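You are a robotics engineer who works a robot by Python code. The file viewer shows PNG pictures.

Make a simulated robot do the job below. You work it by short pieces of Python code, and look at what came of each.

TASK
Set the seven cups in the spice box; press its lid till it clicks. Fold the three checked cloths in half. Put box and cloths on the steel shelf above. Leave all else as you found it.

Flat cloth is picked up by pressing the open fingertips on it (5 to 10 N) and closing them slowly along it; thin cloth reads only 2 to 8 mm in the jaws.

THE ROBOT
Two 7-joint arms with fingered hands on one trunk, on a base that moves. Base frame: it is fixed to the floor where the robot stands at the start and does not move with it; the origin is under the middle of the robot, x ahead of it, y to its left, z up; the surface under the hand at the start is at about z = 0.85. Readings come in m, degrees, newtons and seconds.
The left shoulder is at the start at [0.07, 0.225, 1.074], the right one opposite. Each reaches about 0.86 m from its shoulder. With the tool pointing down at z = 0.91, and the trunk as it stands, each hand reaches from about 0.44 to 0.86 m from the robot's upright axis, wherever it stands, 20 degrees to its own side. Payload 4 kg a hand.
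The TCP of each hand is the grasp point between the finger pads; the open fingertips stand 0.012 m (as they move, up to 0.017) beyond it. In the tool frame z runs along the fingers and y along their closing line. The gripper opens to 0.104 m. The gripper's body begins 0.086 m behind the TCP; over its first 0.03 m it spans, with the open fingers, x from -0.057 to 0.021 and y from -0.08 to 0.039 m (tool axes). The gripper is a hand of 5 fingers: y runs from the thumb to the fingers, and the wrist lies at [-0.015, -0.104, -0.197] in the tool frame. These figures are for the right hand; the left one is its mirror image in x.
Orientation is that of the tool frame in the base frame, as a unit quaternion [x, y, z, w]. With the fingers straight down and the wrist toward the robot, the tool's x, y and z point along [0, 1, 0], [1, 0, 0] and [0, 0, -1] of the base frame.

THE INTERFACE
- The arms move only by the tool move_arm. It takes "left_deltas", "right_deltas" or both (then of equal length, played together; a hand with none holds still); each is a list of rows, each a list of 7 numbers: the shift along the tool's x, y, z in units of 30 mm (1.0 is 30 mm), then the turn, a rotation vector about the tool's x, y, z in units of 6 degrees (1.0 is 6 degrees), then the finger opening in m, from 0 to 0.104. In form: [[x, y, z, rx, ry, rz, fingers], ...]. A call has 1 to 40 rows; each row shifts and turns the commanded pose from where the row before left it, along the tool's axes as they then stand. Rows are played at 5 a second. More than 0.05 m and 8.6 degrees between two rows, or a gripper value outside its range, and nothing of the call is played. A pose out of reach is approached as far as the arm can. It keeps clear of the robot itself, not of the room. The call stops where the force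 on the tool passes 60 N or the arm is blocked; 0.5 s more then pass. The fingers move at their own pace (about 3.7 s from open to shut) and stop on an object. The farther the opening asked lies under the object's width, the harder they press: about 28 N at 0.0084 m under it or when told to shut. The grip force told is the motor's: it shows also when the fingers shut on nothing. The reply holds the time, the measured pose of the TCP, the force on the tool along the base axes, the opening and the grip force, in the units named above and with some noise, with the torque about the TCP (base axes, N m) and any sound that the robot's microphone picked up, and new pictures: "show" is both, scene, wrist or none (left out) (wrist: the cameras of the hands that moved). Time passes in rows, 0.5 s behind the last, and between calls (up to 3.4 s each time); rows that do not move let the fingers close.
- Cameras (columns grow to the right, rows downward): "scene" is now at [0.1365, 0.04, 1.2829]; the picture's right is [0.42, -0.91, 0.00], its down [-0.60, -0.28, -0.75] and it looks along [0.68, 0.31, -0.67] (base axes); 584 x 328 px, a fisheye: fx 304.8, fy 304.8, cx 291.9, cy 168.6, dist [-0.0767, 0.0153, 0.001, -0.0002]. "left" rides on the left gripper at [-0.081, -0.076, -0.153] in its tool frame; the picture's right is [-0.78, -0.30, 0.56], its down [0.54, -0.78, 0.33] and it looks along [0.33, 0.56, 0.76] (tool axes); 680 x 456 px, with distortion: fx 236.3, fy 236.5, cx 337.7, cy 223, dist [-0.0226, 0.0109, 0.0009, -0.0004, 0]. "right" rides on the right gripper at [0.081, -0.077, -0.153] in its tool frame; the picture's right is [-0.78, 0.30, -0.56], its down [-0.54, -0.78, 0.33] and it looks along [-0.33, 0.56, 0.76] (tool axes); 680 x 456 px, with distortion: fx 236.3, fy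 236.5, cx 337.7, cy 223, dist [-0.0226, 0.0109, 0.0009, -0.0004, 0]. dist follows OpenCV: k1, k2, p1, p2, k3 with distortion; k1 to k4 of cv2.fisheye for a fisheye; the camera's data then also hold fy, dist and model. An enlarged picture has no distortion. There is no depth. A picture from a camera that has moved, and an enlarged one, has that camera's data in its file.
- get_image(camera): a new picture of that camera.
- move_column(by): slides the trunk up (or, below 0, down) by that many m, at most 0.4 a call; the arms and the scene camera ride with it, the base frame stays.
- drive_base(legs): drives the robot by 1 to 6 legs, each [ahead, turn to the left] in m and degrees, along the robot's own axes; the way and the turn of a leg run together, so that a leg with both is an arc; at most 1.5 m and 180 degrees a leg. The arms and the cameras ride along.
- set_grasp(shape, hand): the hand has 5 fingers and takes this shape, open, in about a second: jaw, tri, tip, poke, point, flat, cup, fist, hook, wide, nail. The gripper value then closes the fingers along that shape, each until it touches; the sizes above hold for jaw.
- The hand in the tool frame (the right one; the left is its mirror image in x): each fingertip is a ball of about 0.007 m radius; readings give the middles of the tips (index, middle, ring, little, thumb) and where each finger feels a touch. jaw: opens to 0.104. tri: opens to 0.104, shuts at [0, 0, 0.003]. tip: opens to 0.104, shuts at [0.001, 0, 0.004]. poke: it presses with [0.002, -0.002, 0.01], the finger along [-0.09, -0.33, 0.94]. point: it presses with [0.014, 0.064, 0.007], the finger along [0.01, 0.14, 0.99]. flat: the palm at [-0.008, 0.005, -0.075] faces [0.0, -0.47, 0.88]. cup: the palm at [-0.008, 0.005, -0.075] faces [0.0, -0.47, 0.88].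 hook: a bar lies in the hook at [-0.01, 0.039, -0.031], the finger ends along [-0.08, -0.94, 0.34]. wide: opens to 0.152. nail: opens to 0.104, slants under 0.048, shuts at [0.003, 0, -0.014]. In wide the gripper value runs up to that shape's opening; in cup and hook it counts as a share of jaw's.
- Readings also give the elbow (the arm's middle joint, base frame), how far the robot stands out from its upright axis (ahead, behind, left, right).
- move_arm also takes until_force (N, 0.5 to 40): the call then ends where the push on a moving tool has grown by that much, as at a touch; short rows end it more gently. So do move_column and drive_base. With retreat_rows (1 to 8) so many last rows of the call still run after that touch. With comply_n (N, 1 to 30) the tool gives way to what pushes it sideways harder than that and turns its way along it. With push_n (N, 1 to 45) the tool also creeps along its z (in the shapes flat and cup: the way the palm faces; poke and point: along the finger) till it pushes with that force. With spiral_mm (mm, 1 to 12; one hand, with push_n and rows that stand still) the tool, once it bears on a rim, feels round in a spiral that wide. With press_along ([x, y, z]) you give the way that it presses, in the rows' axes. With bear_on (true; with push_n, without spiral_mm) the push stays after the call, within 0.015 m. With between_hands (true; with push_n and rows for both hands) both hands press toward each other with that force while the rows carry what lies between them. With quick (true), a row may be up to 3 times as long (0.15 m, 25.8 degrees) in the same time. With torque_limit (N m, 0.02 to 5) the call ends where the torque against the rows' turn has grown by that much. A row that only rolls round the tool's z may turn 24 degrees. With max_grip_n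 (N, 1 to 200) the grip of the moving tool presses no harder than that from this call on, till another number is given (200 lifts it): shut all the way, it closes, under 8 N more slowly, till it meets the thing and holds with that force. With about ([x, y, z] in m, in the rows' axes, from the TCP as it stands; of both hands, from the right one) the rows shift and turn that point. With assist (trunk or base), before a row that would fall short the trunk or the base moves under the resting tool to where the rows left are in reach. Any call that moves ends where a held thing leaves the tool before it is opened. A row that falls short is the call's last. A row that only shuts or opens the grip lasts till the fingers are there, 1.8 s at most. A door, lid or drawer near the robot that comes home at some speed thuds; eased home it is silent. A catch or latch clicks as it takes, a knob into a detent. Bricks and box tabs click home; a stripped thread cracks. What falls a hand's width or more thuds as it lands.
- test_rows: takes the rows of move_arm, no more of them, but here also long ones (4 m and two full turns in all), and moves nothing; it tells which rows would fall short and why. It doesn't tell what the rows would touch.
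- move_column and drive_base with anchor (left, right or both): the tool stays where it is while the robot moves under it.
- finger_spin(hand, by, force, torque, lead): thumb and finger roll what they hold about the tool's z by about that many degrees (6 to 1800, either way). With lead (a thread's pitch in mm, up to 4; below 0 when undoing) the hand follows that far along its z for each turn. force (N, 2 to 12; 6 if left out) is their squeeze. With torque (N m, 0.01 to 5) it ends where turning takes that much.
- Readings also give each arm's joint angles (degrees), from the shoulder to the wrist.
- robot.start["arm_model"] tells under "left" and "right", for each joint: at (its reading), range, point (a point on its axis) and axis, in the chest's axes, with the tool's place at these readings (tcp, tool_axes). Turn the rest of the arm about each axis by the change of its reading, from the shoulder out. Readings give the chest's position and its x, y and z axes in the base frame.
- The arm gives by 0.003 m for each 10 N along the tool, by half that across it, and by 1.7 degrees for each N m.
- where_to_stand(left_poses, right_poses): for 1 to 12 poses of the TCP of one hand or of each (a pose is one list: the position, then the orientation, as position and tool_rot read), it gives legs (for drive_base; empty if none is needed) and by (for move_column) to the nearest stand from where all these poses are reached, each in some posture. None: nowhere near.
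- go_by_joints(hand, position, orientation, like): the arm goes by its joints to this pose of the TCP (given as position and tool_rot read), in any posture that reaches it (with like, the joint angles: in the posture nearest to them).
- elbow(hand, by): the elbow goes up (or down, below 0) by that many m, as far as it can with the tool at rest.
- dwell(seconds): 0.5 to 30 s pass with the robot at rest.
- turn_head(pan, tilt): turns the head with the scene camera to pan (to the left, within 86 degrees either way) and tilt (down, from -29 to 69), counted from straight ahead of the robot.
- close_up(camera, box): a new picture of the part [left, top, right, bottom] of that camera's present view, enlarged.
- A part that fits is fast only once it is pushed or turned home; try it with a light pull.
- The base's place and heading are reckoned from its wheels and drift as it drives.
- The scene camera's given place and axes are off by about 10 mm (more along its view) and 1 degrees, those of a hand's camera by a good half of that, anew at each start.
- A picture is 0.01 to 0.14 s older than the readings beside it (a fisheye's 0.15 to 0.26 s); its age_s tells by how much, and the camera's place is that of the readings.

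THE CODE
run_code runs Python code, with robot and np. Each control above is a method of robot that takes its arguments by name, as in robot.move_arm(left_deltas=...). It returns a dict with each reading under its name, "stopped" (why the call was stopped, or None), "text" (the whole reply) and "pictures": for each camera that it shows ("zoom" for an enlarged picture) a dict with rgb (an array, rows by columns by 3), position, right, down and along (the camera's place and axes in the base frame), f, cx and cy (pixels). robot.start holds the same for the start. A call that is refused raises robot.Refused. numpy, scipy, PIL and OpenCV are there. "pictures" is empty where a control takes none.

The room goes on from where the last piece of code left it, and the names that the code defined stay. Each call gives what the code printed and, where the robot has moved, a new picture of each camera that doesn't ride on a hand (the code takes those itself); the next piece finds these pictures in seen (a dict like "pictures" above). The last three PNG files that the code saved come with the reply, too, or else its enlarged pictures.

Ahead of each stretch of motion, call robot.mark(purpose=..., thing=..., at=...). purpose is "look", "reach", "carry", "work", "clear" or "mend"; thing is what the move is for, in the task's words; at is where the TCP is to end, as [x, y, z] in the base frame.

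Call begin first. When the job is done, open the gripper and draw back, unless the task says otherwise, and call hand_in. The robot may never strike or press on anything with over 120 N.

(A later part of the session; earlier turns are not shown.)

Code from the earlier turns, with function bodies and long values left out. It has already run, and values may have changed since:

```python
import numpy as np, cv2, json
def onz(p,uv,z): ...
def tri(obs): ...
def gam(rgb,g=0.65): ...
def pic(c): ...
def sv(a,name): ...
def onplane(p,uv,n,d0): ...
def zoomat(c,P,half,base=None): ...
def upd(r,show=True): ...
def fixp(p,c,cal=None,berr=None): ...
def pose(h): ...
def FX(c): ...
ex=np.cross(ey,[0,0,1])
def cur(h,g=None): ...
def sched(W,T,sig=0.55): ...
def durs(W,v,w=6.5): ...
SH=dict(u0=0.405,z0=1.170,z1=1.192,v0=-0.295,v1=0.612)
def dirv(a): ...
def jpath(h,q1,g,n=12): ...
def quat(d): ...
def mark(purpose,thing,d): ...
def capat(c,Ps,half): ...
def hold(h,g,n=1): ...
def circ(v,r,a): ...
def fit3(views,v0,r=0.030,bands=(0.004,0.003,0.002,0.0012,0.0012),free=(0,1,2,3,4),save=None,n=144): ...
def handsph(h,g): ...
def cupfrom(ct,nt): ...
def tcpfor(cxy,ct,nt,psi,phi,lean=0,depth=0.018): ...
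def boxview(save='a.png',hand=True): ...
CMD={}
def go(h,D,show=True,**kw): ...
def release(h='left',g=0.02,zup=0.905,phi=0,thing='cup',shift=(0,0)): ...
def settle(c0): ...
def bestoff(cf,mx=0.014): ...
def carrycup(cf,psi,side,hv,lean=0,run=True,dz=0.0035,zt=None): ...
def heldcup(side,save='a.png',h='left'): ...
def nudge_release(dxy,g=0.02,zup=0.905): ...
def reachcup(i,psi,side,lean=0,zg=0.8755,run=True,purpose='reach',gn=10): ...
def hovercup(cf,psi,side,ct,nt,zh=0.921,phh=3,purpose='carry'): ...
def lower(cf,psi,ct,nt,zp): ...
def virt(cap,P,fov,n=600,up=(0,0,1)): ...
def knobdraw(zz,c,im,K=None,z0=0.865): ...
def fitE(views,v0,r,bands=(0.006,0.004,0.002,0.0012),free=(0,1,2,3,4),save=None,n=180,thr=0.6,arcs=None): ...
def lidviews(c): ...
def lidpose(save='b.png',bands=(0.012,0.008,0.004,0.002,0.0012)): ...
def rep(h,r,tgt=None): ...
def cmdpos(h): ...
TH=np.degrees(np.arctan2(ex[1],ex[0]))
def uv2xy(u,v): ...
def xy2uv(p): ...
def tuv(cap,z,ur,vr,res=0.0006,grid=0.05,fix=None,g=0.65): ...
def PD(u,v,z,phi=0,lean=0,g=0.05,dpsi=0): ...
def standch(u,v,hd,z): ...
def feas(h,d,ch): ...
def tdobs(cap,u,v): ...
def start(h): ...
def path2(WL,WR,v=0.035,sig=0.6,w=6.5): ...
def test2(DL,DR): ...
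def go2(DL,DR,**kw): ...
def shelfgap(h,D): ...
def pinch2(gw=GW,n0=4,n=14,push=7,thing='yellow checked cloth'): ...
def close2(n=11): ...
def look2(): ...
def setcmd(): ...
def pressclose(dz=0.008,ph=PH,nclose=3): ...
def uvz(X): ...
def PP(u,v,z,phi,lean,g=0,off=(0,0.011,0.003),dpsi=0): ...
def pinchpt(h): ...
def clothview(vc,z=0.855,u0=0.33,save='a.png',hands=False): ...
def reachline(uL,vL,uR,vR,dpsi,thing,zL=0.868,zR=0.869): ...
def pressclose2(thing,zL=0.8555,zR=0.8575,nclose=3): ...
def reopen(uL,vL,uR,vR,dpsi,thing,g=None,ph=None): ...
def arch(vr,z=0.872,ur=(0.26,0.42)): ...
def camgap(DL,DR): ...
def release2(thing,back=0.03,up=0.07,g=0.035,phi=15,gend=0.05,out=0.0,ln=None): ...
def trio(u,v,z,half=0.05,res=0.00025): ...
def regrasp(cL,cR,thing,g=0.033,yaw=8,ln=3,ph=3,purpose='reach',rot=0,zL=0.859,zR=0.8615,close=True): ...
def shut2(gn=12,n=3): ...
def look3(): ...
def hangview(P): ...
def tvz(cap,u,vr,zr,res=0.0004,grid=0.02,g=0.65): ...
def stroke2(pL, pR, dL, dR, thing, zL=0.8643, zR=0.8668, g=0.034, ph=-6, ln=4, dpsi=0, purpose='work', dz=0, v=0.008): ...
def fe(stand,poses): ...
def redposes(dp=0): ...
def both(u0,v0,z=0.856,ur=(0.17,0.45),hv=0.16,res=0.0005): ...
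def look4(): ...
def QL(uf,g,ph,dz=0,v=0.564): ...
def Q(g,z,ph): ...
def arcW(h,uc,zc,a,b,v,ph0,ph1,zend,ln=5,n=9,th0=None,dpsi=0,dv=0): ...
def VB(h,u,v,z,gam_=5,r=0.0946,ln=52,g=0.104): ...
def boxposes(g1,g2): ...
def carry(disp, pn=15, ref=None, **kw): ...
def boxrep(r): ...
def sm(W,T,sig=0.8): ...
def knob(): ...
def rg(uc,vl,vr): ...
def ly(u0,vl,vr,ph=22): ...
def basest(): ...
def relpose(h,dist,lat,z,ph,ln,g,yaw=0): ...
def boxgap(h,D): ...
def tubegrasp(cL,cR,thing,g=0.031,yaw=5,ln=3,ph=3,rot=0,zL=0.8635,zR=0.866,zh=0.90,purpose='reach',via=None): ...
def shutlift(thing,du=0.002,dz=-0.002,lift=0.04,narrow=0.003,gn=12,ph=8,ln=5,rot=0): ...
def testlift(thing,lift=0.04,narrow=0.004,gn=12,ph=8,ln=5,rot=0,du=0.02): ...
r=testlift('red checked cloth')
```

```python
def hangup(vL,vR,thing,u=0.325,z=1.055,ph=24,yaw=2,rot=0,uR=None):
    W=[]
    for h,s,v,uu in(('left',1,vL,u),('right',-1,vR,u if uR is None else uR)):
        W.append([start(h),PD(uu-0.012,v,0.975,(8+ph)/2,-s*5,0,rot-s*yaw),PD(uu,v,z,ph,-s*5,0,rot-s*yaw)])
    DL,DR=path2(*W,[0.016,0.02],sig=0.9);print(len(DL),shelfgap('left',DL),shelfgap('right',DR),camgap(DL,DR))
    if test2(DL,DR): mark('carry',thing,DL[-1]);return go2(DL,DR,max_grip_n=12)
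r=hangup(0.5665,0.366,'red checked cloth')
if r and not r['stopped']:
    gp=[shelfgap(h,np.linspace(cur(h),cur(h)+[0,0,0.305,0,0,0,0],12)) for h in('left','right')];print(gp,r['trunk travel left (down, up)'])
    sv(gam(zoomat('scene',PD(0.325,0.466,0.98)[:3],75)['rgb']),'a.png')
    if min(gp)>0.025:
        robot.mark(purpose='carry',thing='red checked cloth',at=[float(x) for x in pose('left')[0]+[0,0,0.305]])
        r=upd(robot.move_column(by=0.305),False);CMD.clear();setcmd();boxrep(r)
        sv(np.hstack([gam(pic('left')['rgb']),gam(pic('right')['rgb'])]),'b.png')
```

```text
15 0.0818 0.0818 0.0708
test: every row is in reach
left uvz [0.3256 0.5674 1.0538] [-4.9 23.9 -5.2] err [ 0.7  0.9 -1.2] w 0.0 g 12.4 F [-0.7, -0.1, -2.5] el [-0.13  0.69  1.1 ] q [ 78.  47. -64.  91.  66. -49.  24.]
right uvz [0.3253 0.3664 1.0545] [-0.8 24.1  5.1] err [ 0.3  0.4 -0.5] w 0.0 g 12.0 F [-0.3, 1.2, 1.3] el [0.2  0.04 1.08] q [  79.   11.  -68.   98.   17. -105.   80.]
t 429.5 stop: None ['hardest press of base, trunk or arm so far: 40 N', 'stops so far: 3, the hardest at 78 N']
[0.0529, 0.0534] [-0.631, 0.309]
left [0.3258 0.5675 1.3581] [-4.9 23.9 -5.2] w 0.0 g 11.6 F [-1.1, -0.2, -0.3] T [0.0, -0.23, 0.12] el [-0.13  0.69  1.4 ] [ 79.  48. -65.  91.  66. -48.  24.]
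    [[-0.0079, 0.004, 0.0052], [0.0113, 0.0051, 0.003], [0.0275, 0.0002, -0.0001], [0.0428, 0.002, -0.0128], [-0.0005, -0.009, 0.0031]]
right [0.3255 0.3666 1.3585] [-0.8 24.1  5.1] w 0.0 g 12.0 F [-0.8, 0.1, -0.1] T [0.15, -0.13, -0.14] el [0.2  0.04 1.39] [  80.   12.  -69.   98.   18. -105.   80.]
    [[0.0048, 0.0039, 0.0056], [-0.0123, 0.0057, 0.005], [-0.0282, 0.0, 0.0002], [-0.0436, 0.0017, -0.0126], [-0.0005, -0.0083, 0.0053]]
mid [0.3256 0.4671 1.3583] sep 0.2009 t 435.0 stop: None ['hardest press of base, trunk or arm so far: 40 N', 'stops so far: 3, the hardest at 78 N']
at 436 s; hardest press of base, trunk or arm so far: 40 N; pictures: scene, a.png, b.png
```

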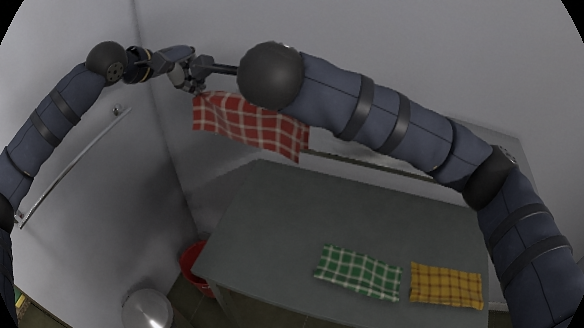

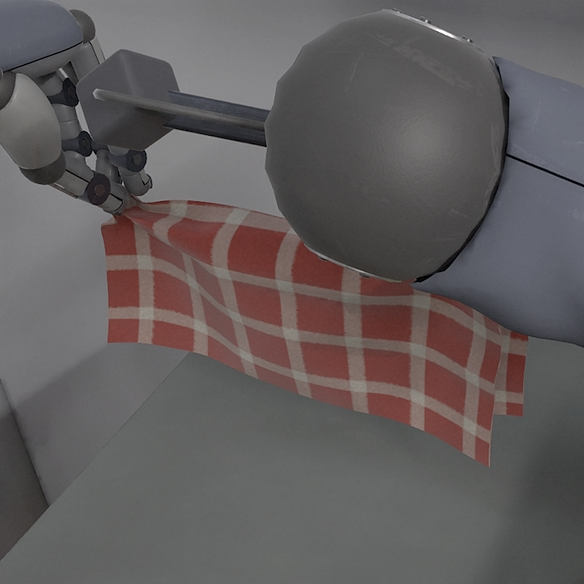

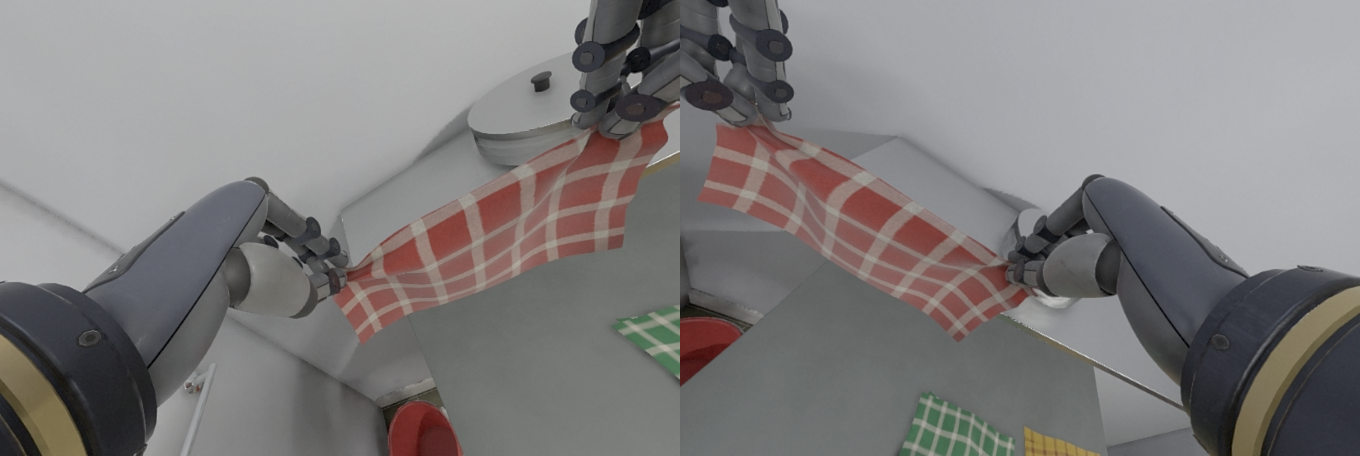

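```python
pL=fixp(pic('left'),'left');pR=fixp(pic('right'),'right')
for nm,obs in(('NL',[(pL,(361,342)),(pR,(19,202))]),('NR',[(pL,(622,248)),(pR,(280,342))]),('shelfBL',[(pL,(343,212)),(pR,(217,137))])):
    X,e=tri(obs);print(nm,uvz(X),np.round(e,4))
print('BL on z',uvz(onz(pL,(343,212),1.195)[0]),uvz(onz(pR,(217,137),1.195)[0]),'knob',uvz(onz(pL,(541,77),1.281)[0]))
b,hd=basest();print(b,hd)
for st in[(-0.175,0.187,17,1.438),(-0.16,0.192,17,1.438)]:
    print(st);fe(st,ly(0.615,0.567,0.367,24))
```

```text
NL [0.3291 0.6092 1.2415] [0.0007 0.0007]
NR [0.3298 0.349  1.2079] [0.0023 0.0023]
shelfBL [0.6253 0.6014 1.2271] [0.0016 0.0016]
BL on z [0.6786 0.6139 1.195 ] [0.6864 0.6246 1.195 ] knob [0.5543 0.2315 1.281 ]
[-0.26000009  0.1584259 ] 20.250747262783943
(-0.175, 0.187, 17, 1.438)
  land l q=[ 86.  -1.  -1.  16.  26. -45. -24.] e=0.4 m=14 el=[0.14 0.51 1.44] | r q=[ 81.   3. -59.  52.  14. -70.  61.] e=0.0 m=26 el=[0.27 0.09 1.4 ]
  end l q=[ 65.  43. -66.  85.  49. -38.  32.] e=0.0 m=59 el=[-0.01  0.69  1.34] | r q=[ 83.  14. -96.  90.  24. -85. 101.] e=0.0 m=30 el=[0.28 0.03 1.4 ]
(-0.16, 0.192, 17, 1.438)
  land l q=[ 80.   7. -30.  33.  46. -49.  -9.] e=0.0 m=30 el=[0.14 0.55 1.4 ] | r q=[ 81.   6. -63.  58.  17. -73.  64.] e=0.0 m=29 el=[0.29 0.08 1.4 ]
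  end l q=[ 64.  45. -66.  89.  46. -39.  35.] e=0.0 m=55 el=[-0.01  0.7   1.34] | r q=[ 83.  15. -96.  94.  24. -88. 103.] e=0.0 m=27 el=[0.3  0.03 1.4 ]
at 436 s; hardest press of base, trunk or arm so far: 40 N; pictures: none, as the robot has not moved
```

```python
zS=zoomat('scene',PD(0.33,0.47,1.27)[:3],70);sv(gam(zS['rgb']),'a.png')
zL=zoomat('left',PD(0.33,0.47,1.26)[:3],190);zR=zoomat('right',PD(0.33,0.47,1.26)[:3],190)
sv(np.hstack([gam(zL['rgb'])[:450],gam(zR['rgb'])[:450]]),'b.png')
```

```text
at 436 s; hardest press of base, trunk or arm so far: 40 N; pictures: a.png, b.png
```

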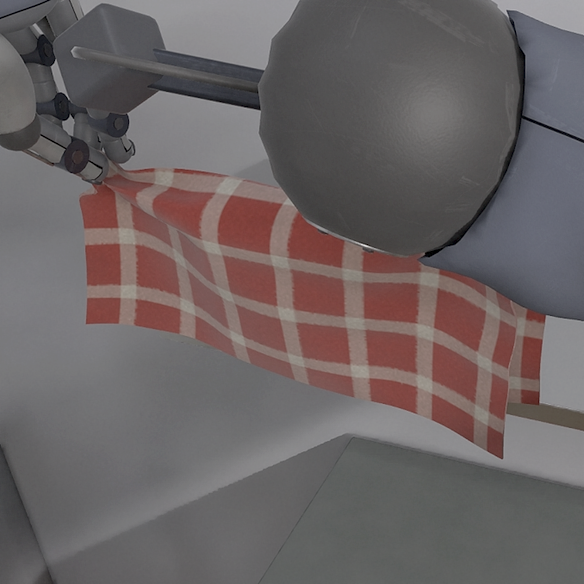

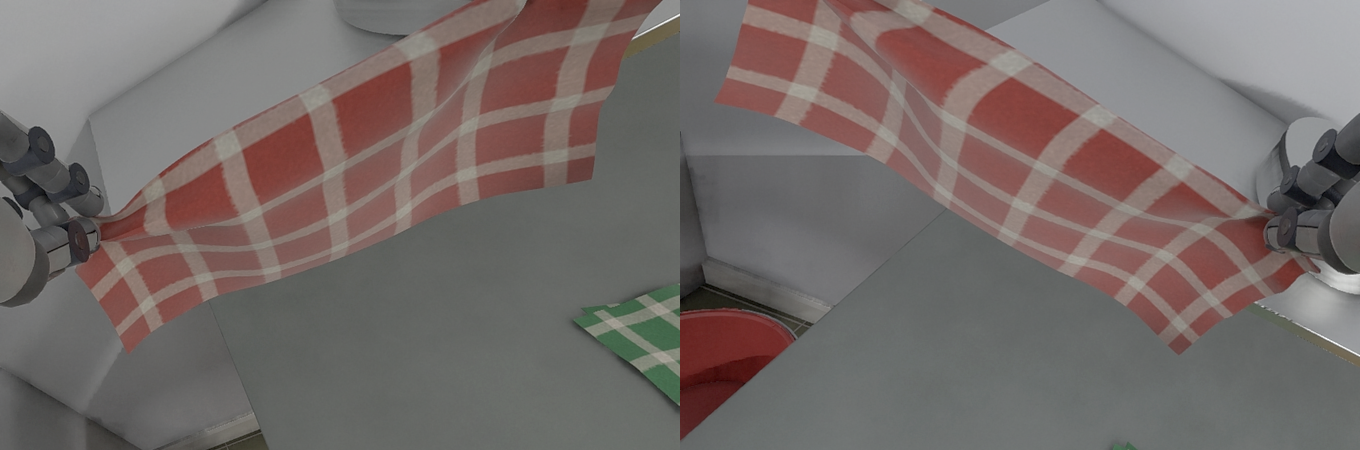

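```python
fS,fL,fR=fixp(zS,'scene'),fixp(zL,'left'),fixp(zR,'right')
for nm,obs in(('NL',[(fS,(87,323)),(fL,(128,353)),(fR,(35,101))]),('NR',[(fS,(503,459)),(fL,(592,180)),(fR,(499,355))]),('mid4',[(fS,(301,382)),(fL,(338,256)),(fR,(326,244))])):
    X,e=tri(obs);print(nm,uvz(X),np.round(e,4))
for u in(0.34,0.35,0.36): print('FR',uvz(onplane(fS,(539,404),ex,u)[0]))
print('BL',uvz(onz(fL,(88,120),1.195)[0]))
```

```text
NL [0.3266 0.6081 1.2435] [0.0007 0.001  0.0016]
NR [0.3266 0.3524 1.2138] [0.0001 0.0013 0.0012]
mid4 [0.3337 0.4742 1.2305] [0.0012 0.0006 0.0008]
FR [0.34   0.3372 1.2463]
FR [0.35   0.34   1.2378]
FR [0.36   0.3428 1.2292]
BL [0.6827 0.6228 1.195 ]
at 436 s; hardest press of base, trunk or arm so far: 40 N; pictures: none, as the robot has not moved
```

```python
def laypath(P,zc=1.197,ph0=26,ph1=22,yaw=2,rot=0,n=9,clear=0.014,vfwd=0.024):
    # P: per hand (uc,v,a,b,zend)
    Ws=[]
    for h,s,(uc,v,a,b,zend) in zip(('left','right'),(1,-1),P):
        dp=rot-s*yaw;st=start(h);W=[st,PD(uc-0.02,v,zc+b+clear+0.004,ph0,-s*5,0,dp),PD(uc+0.008,v,zc+b+clear,ph0,-s*5,0,dp),PD(uc+0.008,v,zc+b+0.004,ph0,-s*5,0,dp)]
        t1=np.arccos((zend-zc)/b)
        for k,t in enumerate(np.linspace(0.1,t1,n)):
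            W.append(PD(uc-a*np.sin(t),v,zc+b*np.cos(t),ph0+(ph1-ph0)*k/(n-1),-s*5,0,dp))
        Ws.append(W)
    return path2(*Ws,[vfwd,0.012,0.006,0.013]+[0.017]*(n-3)+[0.014,0.011],sig=0.6)
robot.mark(purpose='carry',thing='red checked cloth',at=[float(x) for x in PD(0.475,0.56,1.214)[:3]])
r=upd(robot.drive_base(legs=[[0.10,-3.2]]),False);CMD.clear();setcmd();print(r['stopped'],basest(),[(uvz(cur(h)),cur(h)[3:6].round(1)) for h in('left','right')])
if r['stopped'] is None:
    DL,DR=laypath([(0.600,0.561,0.122,0.113,1.2145),(0.600,0.360,0.148,0.142,1.2155)])
    print(len(DL),shelfgap('left',DL),shelfgap('right',DR),camgap(DL,DR),boxgap('right',DR))
    if test2(DL,DR) and boxgap('right',DR)>0.008:
        mark('carry','red checked cloth',DL[-1]);r=go2(DL,DR,max_grip_n=12)
        sv(both(0.5,0.465,z=1.2,ur=(0.39,0.66),hv=0.18),'a.png')
        sv(gam(zoomat('scene',PD(0.52,0.46,1.2)[:3],68)['rgb']),'c.png')
        sv(np.hstack([gam(pic('left')['rgb']),gam(pic('right')['rgb'])]),'b.png')
```

```text
None (array([-0.16792952,  0.19050799]), np.float64(16.950747262783942)) [(array([0.445 , 0.5678, 1.3569]), array([-7.9, 23.7, -5.2])), (array([0.4342, 0.3667, 1.3571]), array([-3.8, 24. ,  5. ]))]
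28 0.0061 0.0071 0.0769 0.025
test: every row is in reach
left uvz [0.4769 0.5613 1.216 ] [-4.8 21.9 -5. ] err [-2.5  0.4  1.5] w 0.0 g 12.0 F [-2.3, -1.2, 0.7] el [0.01 0.69 1.35] q [ 68.  40. -69.  82.  52. -37.  30.]
right uvz [0.4508 0.3592 1.217 ] [-0.8 22.   4.8] err [-2.5 -0.7  1.5] w 0.0 g 12.2 F [-0.8, 0.9, 2.8] el [0.27 0.01 1.32] q [ 67.  16. -75.  96.   9. -91.  85.]
t 444.3 stop: None ['hardest press of base, trunk or arm so far: 40 N', 'stops so far: 3, the hardest at 78 N']
at 444 s; hardest press of base, trunk or arm so far: 40 N; pictures: scene, a.png, c.png, b.png
```

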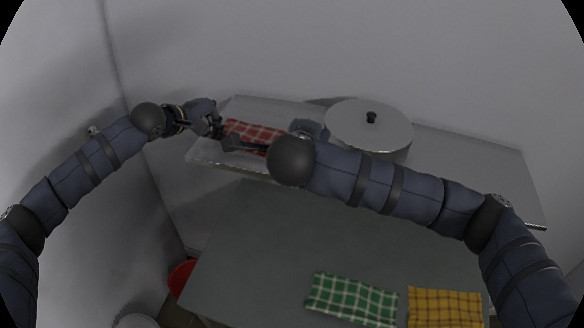

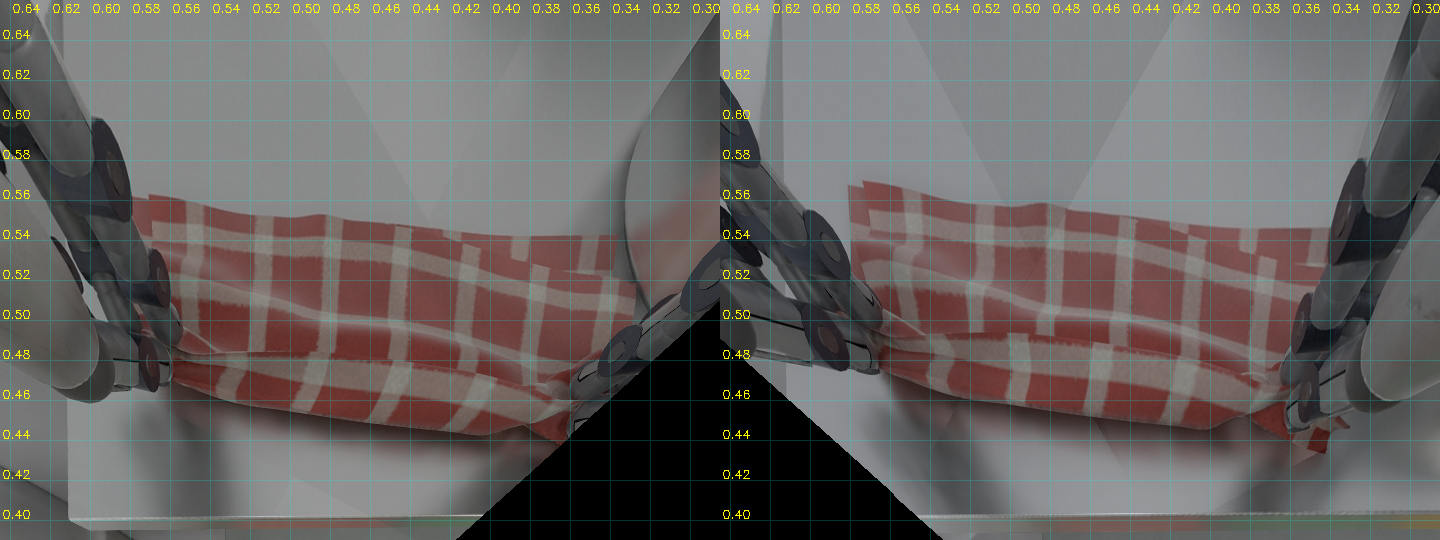

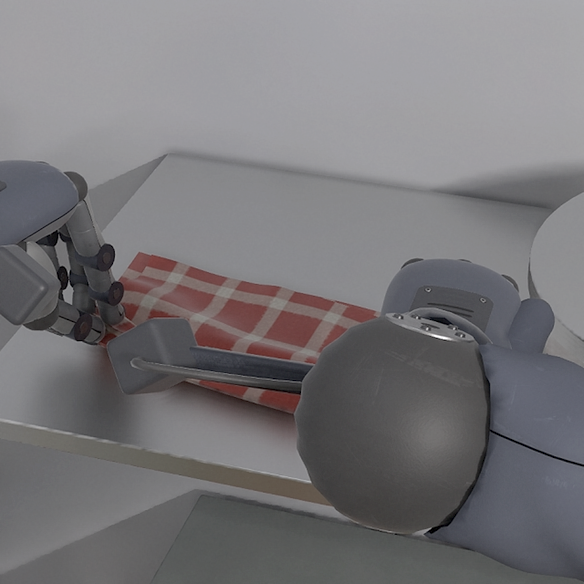

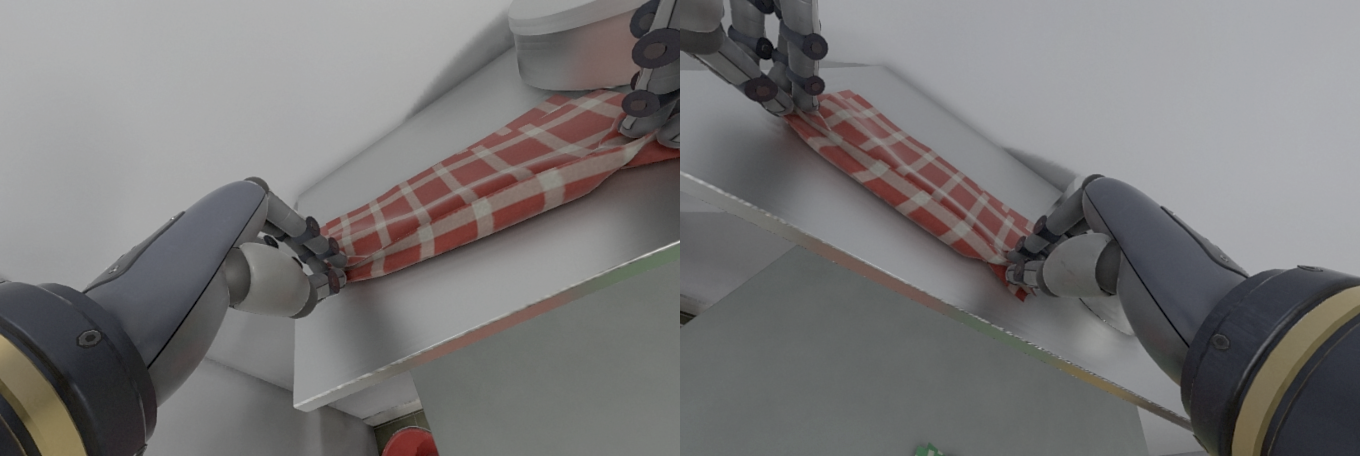

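```python
def relhover(thing,dz,ue,ve=None,rot=0):
    D=[]
    for i,(h,s) in enumerate((('left',1),('right',-1))):
        a=start(h);u,v=xy2uv(a);dp=a[3]-TH
        m=PD(u+0.002,v,0.872+dz,17,-s*5,0.034,dp)
        b=PD(u+0.006,v,0.876+dz,12,-s*5,0.034,dp)
        c=PD(u+0.010,v,0.899+dz,7,-s*5,0.034,dp)
        e=PD(ue[i],v if ve is None else ve[i],0.905+dz,3,-s*5,0.034,dp)
        D.append(np.vstack([a,np.r_[(a[:6]+m[:6])/2,0.034],m,(m+b)/2,b,sched([b,c,e],[2.5,2.5],0.6)[1:]]))
    print(len(D[0]),camgap(*D),boxgap('left',D[0]),boxgap('right',D[1]))
    if test2(*D) and min(boxgap('left',D[0]),boxgap('right',D[1]))>0.004:
        mark('clear',thing,D[0][-1]);return go2(*D)
DZ=0.345
r=relhover('red checked cloth',DZ,(0.505,0.478),(0.568,0.376))
if r:
    sv(both(0.5,0.465,z=1.2,ur=(0.39,0.62),hv=0.18),'a.png')
    sv(gam(zoomat('scene',PD(0.50,0.46,1.2)[:3],68)['rgb']),'c.png')
    sv(np.hstack([gam(pic('left')['rgb']),gam(pic('right')['rgb'])]),'b.png')
```

```text
13 0.0692 0.2266 0.0146
test: every row is in reach
left uvz [0.5027 0.568  1.2518] [-4.9  3.2 -4.6] err [-2.3  0.1  1.8] w 0.0346 g 0.1 F [-1.1, -0.6, -1.7] el [0.08 0.64 1.4 ] q [ 81.  27. -70.  57.  72. -58.  11.]
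right uvz [0.4748 0.3754 1.2518] [-0.9  3.   4.9] err [-3.2 -0.4  1.8] w 0.0329 g 0.0 F [-0.6, -0.3, -0.1] el [0.28 0.05 1.36] q [ 74.  10. -65.  78.  31. -91.  71.]
t 447.1 stop: None ['hardest press of base, trunk or arm so far: 40 N', 'stops so far: 3, the hardest at 78 N']
at 447 s; hardest press of base, trunk or arm so far: 40 N; pictures: scene, a.png, c.png, b.png
```

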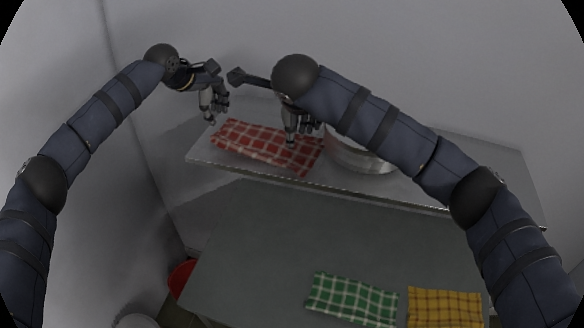

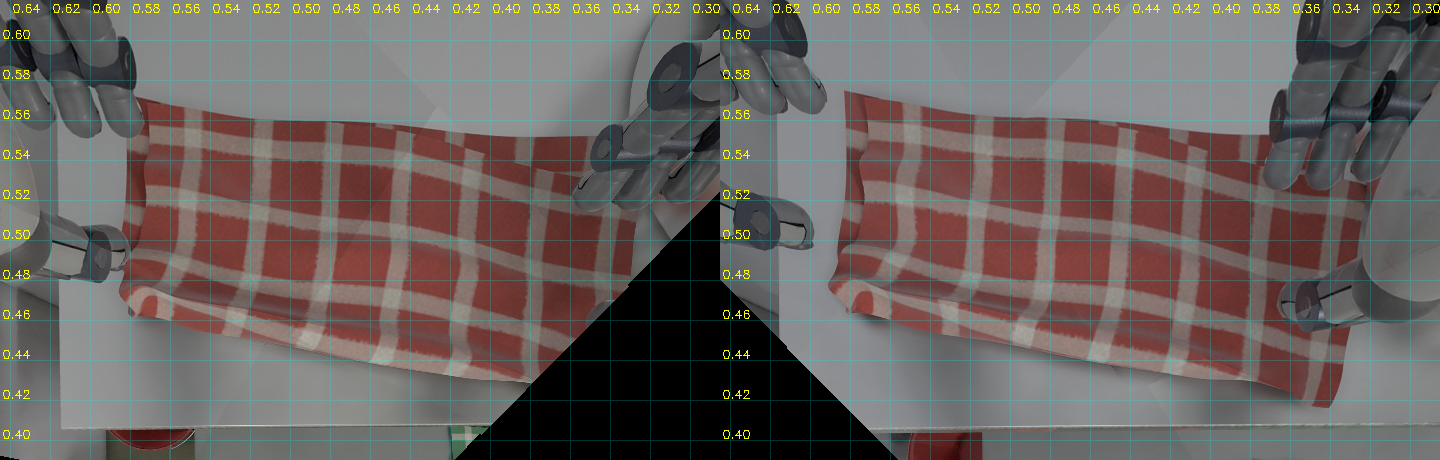

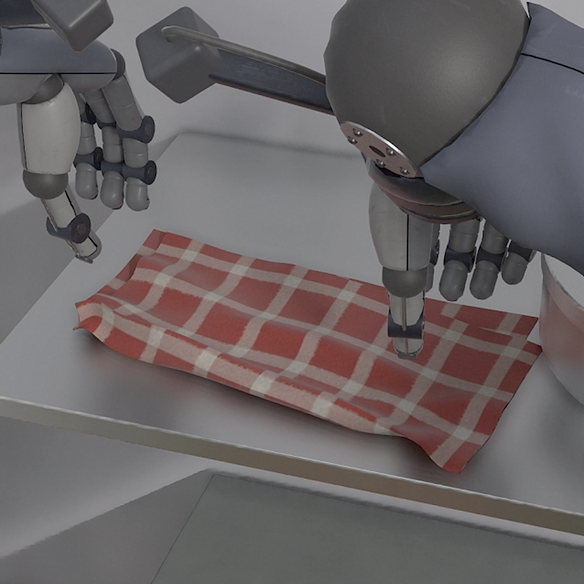

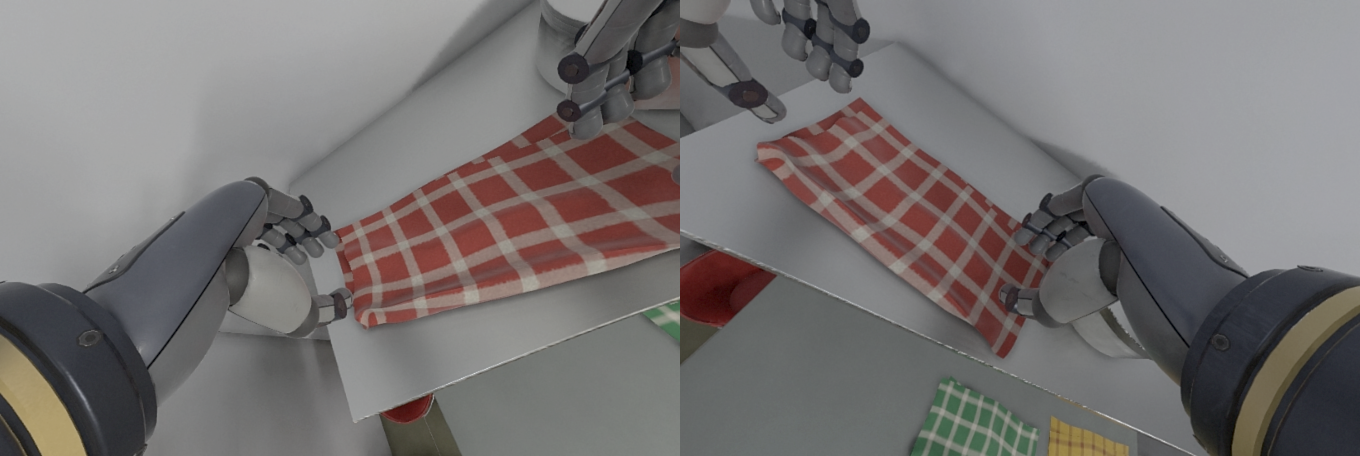

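```python
P=PD(0.472,0.565,1.21)[:3]
zS=zoomat('scene',P,24);zR=zoomat('right',P,57);zL=zoomat('left',P,57)
sv(gam(zS['rgb']),'a.png');sv(np.hstack([gam(zL['rgb'])[:450],gam(zR['rgb'])[:450]]),'b.png')
```

```text
at 447 s; hardest press of base, trunk or arm so far: 40 N; pictures: a.png, b.png
```

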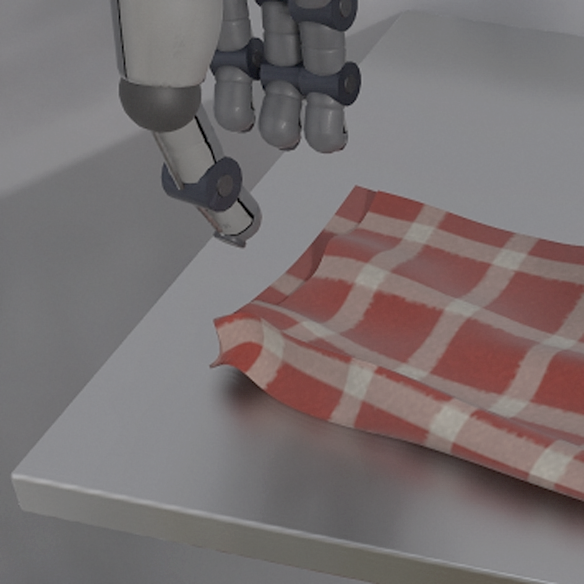

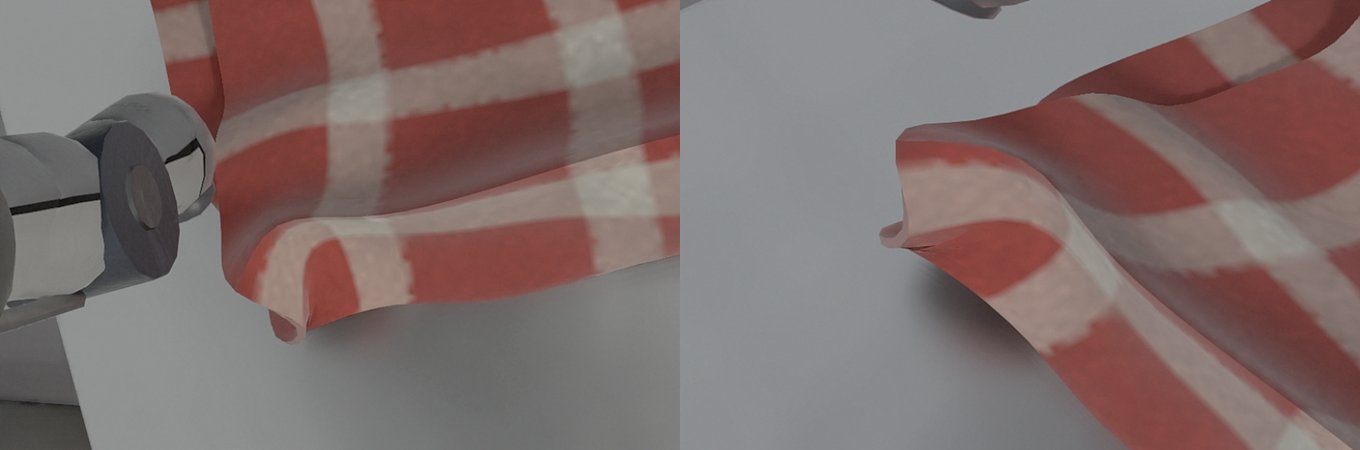

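```python
def stroke3(spec,thing,g=0.034,ph=-6,purpose='work',v=0.007,lift=0.0):
    # spec per hand: (fingertip u, TCP v, du, dv, z, lean, dpsi) 
    W=[]
    for h,s,(uf,vv,du,dv,z,ln,dp) in zip(('left','right'),(1,-1),spec):
        p=np.array([uf,vv])-0.024*dirv(dp);d=np.array([du,dv])
        w=[start(h),PD(*p,z+0.024,ph,-s*ln,g,dp),PD(*p,z+0.008,ph,-s*ln,g,dp),PD(*p,z,ph,-s*ln,g,dp),PD(*p,z,ph,-s*ln,g,dp),PD(*(p+d),z,ph,-s*ln,g,dp)]
        W.append(w)
    sp=[0.022,0.012,0.005,0.01,v];T=np.maximum(durs(W[0],sp,6.5),durs(W[1],sp,6.5));T[3]=1
    DL,DR=sched(W[0],T,0.5),sched(W[1],T,0.5)
    bg=min(boxgap('left',DL),boxgap('right',DR));print(len(DL),'cam',camgap(DL,DR),'box',bg,'shelf/wall',shelfgap('left',DL),shelfgap('right',DR))
    if test2(DL,DR) and camgap(DL,DR)>0.05 and bg>0.004:
        mark(purpose,thing,DL[-1]);return go2(DL,DR)
BOX=uv2xy(0.570,0.223)
r=stroke3([(0.476,0.561,-0.008,0,0.8645+DZ+0.002,7,-3),(0.517,0.392,0.021,0.004,0.8668+DZ-0.001,2,2)],'red checked cloth')
if r:
    sv(both(0.5,0.465,z=1.2,ur=(0.39,0.62),hv=0.18),'a.png')
    sv(gam(zoomat('scene',PD(0.50,0.46,1.2)[:3],68)['rgb']),'c.png')
```

```text
13 cam 0.0509 box 0.0138 shelf/wall 0.0006 0.0018
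test: every row is in reach
left uvz [0.4417 0.5626 1.2132] [-5.7 -6.1 -6.9] err [-2.3  0.4  1.7] w 0.0348 g 0.1 F [1.4, 0.2, -0.6] el [0.06 0.67 1.39] q [ 78.  33. -72.  67.  75. -65.  15.]
right uvz [0.5122 0.3947 1.2126] [-0.9 -6.   2.1] err [-1.9 -0.4  1.8] w 0.0329 g 0.0 F [-0.5, -0.9, 0.4] el [0.27 0.11 1.37] q [ 76.   0. -63.  51.  36. -83.  60.]
t 450.0 stop: None ['hardest press of base, trunk or arm so far: 40 N', 'stops so far: 3, the hardest at 78 N']
at 450 s; hardest press of base, trunk or arm so far: 40 N; pictures: scene, a.png, c.png
```

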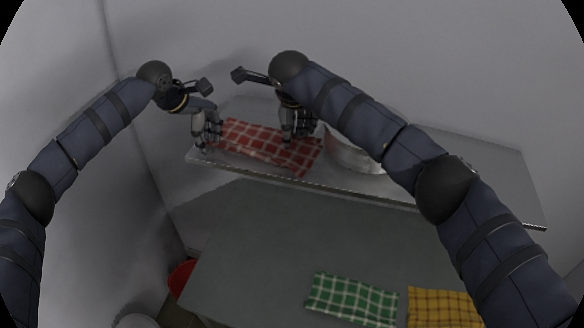

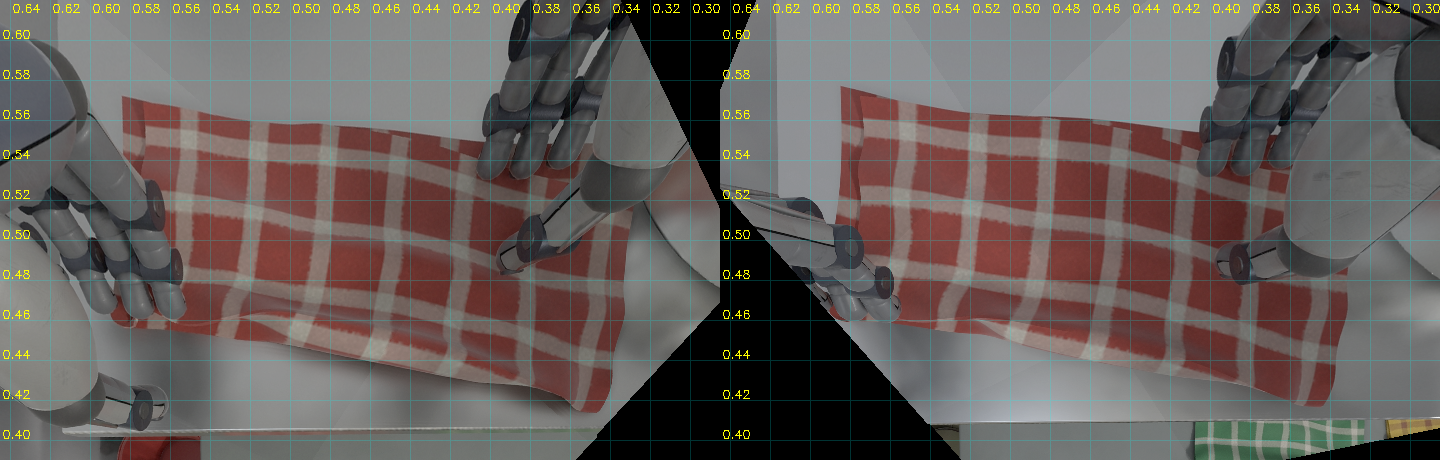

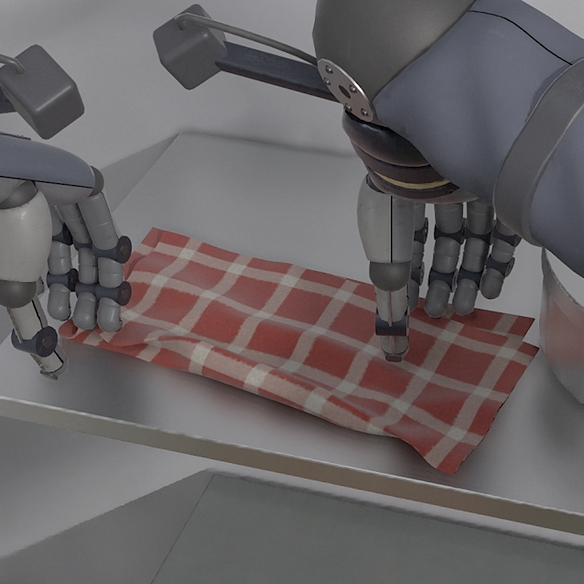

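```python
a=start('right');z=a[2]-0.005
def RP(uf,v,z): return PD(uf-0.024,v,z,-6,2,0.034,2)
WR=[a,RP(0.520,0.392,a[2]+0.003),RP(0.520,0.392,z),RP(0.520,0.392,z),RP(0.540,0.396,z)]
DR=sched(WR,[1.5,1.5,1,3],0.5)
aL=start('left');u,v=xy2uv(aL);eL=PD(u-0.005,v+0.005,aL[2]+0.035,-2,-7,0.034,-3)
DL=sched([aL,eL],[3],0.5);DL=np.vstack([DL]+[eL]*(len(DR)-len(DL)))
print(camgap(DL,DR),boxgap('right',DR))
mark('work','red checked cloth',DR[-1]);r=go2(DL,DR)
sv(both(0.5,0.465,z=1.197,ur=(0.39,0.62),hv=0.18),'a.png')
sv(gam(zoomat('scene',PD(0.50,0.46,1.2)[:3],68)['rgb']),'c.png')
```

```text
0.0754 0.0138
left uvz [0.4363 0.5673 1.248 ] [-5.6 -1.9 -6.8] err [-2.8  0.2  1.5] w 0.0348 g 0.0 F [-0.7, -0.7, -0.8] el [0.04 0.68 1.39] q [ 79.  37. -70.  73.  74. -65.  17.]
right uvz [0.5138 0.3955 1.2082] [-0.9 -6.   2.1] err [-2.2 -0.4  2.4] w 0.0336 g 0.1 F [0.0, 0.0, 1.6] el [0.27 0.11 1.37] q [ 76.  -0. -63.  50.  36. -83.  59.]
t 452.0 stop: None ['hardest press of base, trunk or arm so far: 40 N', 'stops so far: 3, the hardest at 78 N']
at 452 s; hardest press of base, trunk or arm so far: 40 N; pictures: scene, a.png, c.png
```

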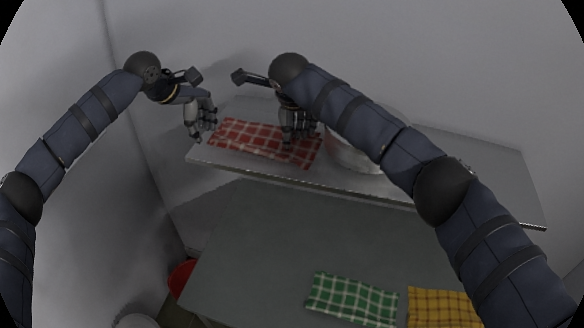

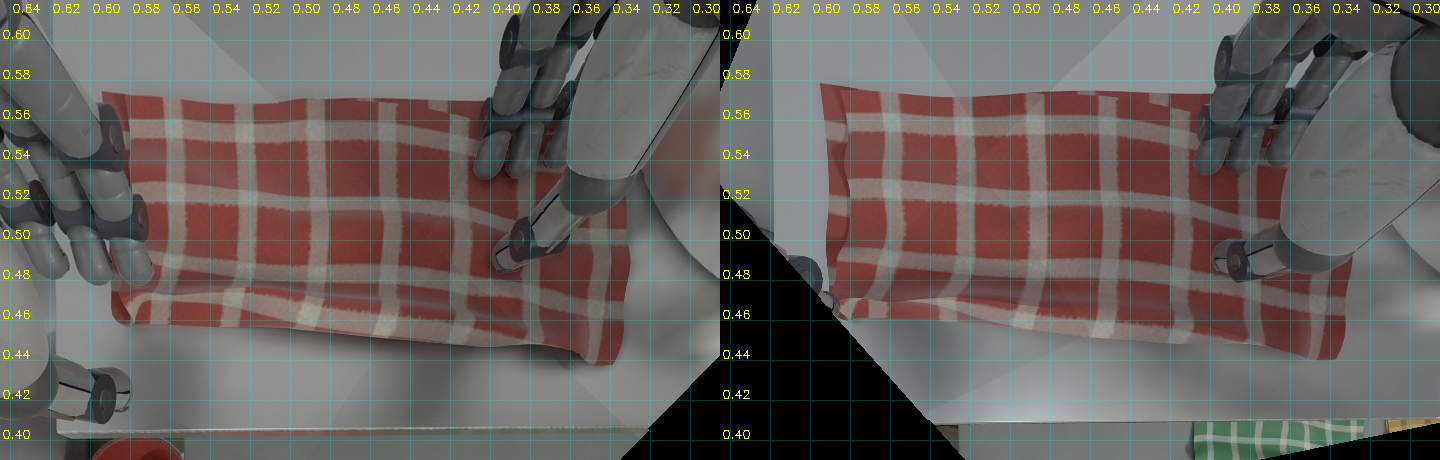

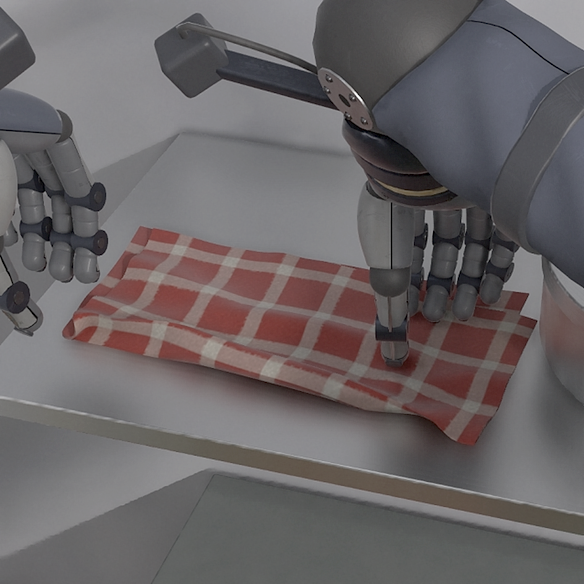

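```python
DZ=0.340;SH['z1']=1.192
setcmd();aL,aR=start('left'),start('right');uL,vL=xy2uv(aL);uR,vR=xy2uv(aR)
W=[[aL,PD(uL-0.015,vL-0.01,1.262,0,-7,0.034,-2),PD(uL-0.06,vL-0.04,1.28,6,-7,0.034,3),relpose('left',0.55,0.085,1.275,14,6,0.031,-8)],
   [aR,PD(uR-0.005,vR,1.25,-3,3,0.034,3),PD(0.44,0.355,1.285,6,5,0.034,10),relpose('right',0.55,-0.125,1.275,14,6,0.031,1)]]
DL,DR=path2(*W,[0.015,0.028,0.032],sig=0.7)
print(len(DL),camgap(DL,DR),shelfgap('left',DL),shelfgap('right',DR),boxgap('left',DL),boxgap('right',DR))
if test2(DL,DR) and camgap(DL,DR)>0.05:
    mark('clear','red checked cloth',DR[-1]);r=go2(DL,DR)
    cs=capat('scene',[PD(0.5,v,1.2)[:3] for v in(0.37,0.47,0.56)],30);sv(tuv(cs,1.195,(0.39,0.62),(0.29,0.64),0.0004,grid=0.02),'b.png')
    robot.mark(purpose='reach',thing='green checked cloth',at=[float(x) for x in PD(0.28,0.25,0.86)[:3]])
    r=upd(robot.drive_base(legs=[[-0.10,-17.0]]),False);CMD.clear();setcmd();print(r['stopped'],basest())
    gp=[shelfgap(h,np.linspace(cur(h),cur(h)-[0,0,0.32,0,0,0,0],12)) for h in('left','right')];print(gp,[uvz(np.array(r[h+'_elbow'])) for h in('left','right')])
    if r['stopped'] is None and min(gp)>0.03:
        r=upd(robot.move_column(by=-0.305),False);CMD.clear();setcmd();boxrep(r)
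        cs=clothview(0.15,z=0.856,u0=0.31)
        sv(both(0.3,0.15,z=0.868,ur=(0.22,0.42)),'c.png')
```

```text
14 0.0767 0.0429 0.0032 0.1908 0.0142
test: every row is in reach
left uvz [0.3331 0.4321 1.2751] [ 5.8 13.6 -6. ] err [-0.6 -0.   0.1] w 0.0319 g 0.0 F [0.0, 0.6, 0.1] el [0.01 0.7  1.38] q [ 75.  42. -73. 122.  39. -77.  71.]
right uvz [0.3945 0.2317 1.2741] [15.1 14.   5.7] err [-0.4  0.4 -0.9] w 0.0312 g 0.0 F [0.4, -0.8, 1.2] el [ 0.25 -0.14  1.34] q [ 63.  43. -59. 124.  34. -86.  67.]
t 455.1 stop: None ['hardest press of base, trunk or arm so far: 40 N', 'stops so far: 3, the hardest at 78 N']
None (array([-0.26184814,  0.17485254]), np.float64(-0.04925273721605672))
[0.0802, 0.081] [array([0.0546, 0.6106, 1.38  ]), array([ 0.0355, -0.2615,  1.335 ])]
left [0.2837 0.2616 0.9705] [-11.   13.9  -6.1] w 0.0319 g 0.1 F [-1.0, 0.3, 0.1] T [-0.01, -0.27, 0.07] el [0.05 0.61 1.08] [ 75.  42. -73. 122.  39. -77.  71.]
    [[-0.0058, 0.0233, 0.0038], [0.0115, 0.0227, 0.0035], [0.0283, 0.0234, 0.0002], [0.0428, 0.0265, -0.012], [0.0004, -0.024, 0.0035]]
right [0.2832 0.0511 0.9693] [-1.8 14.   5.7] w 0.0312 g 0.0 F [0.1, 0.9, 0.5] T [0.03, -0.06, -0.2] el [ 0.04 -0.26  1.03] [ 63.  43. -59. 124.  34. -86.  67.]
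    [[0.0063, 0.023, 0.0034], [-0.0106, 0.0223, 0.0042], [-0.0275, 0.0232, -0.0005], [-0.0423, 0.0254, -0.012], [0.0, -0.0232, 0.0031]]
mid [0.2835 0.1563 0.9699] sep 0.2104 t 461.0 stop: None ['hardest press of base, trunk or arm so far: 40 N', 'stops so far: 3, the hardest at 78 N']
at 461 s; hardest press of base, trunk or arm so far: 40 N; pictures: scene, b.png, a.png, c.png
```

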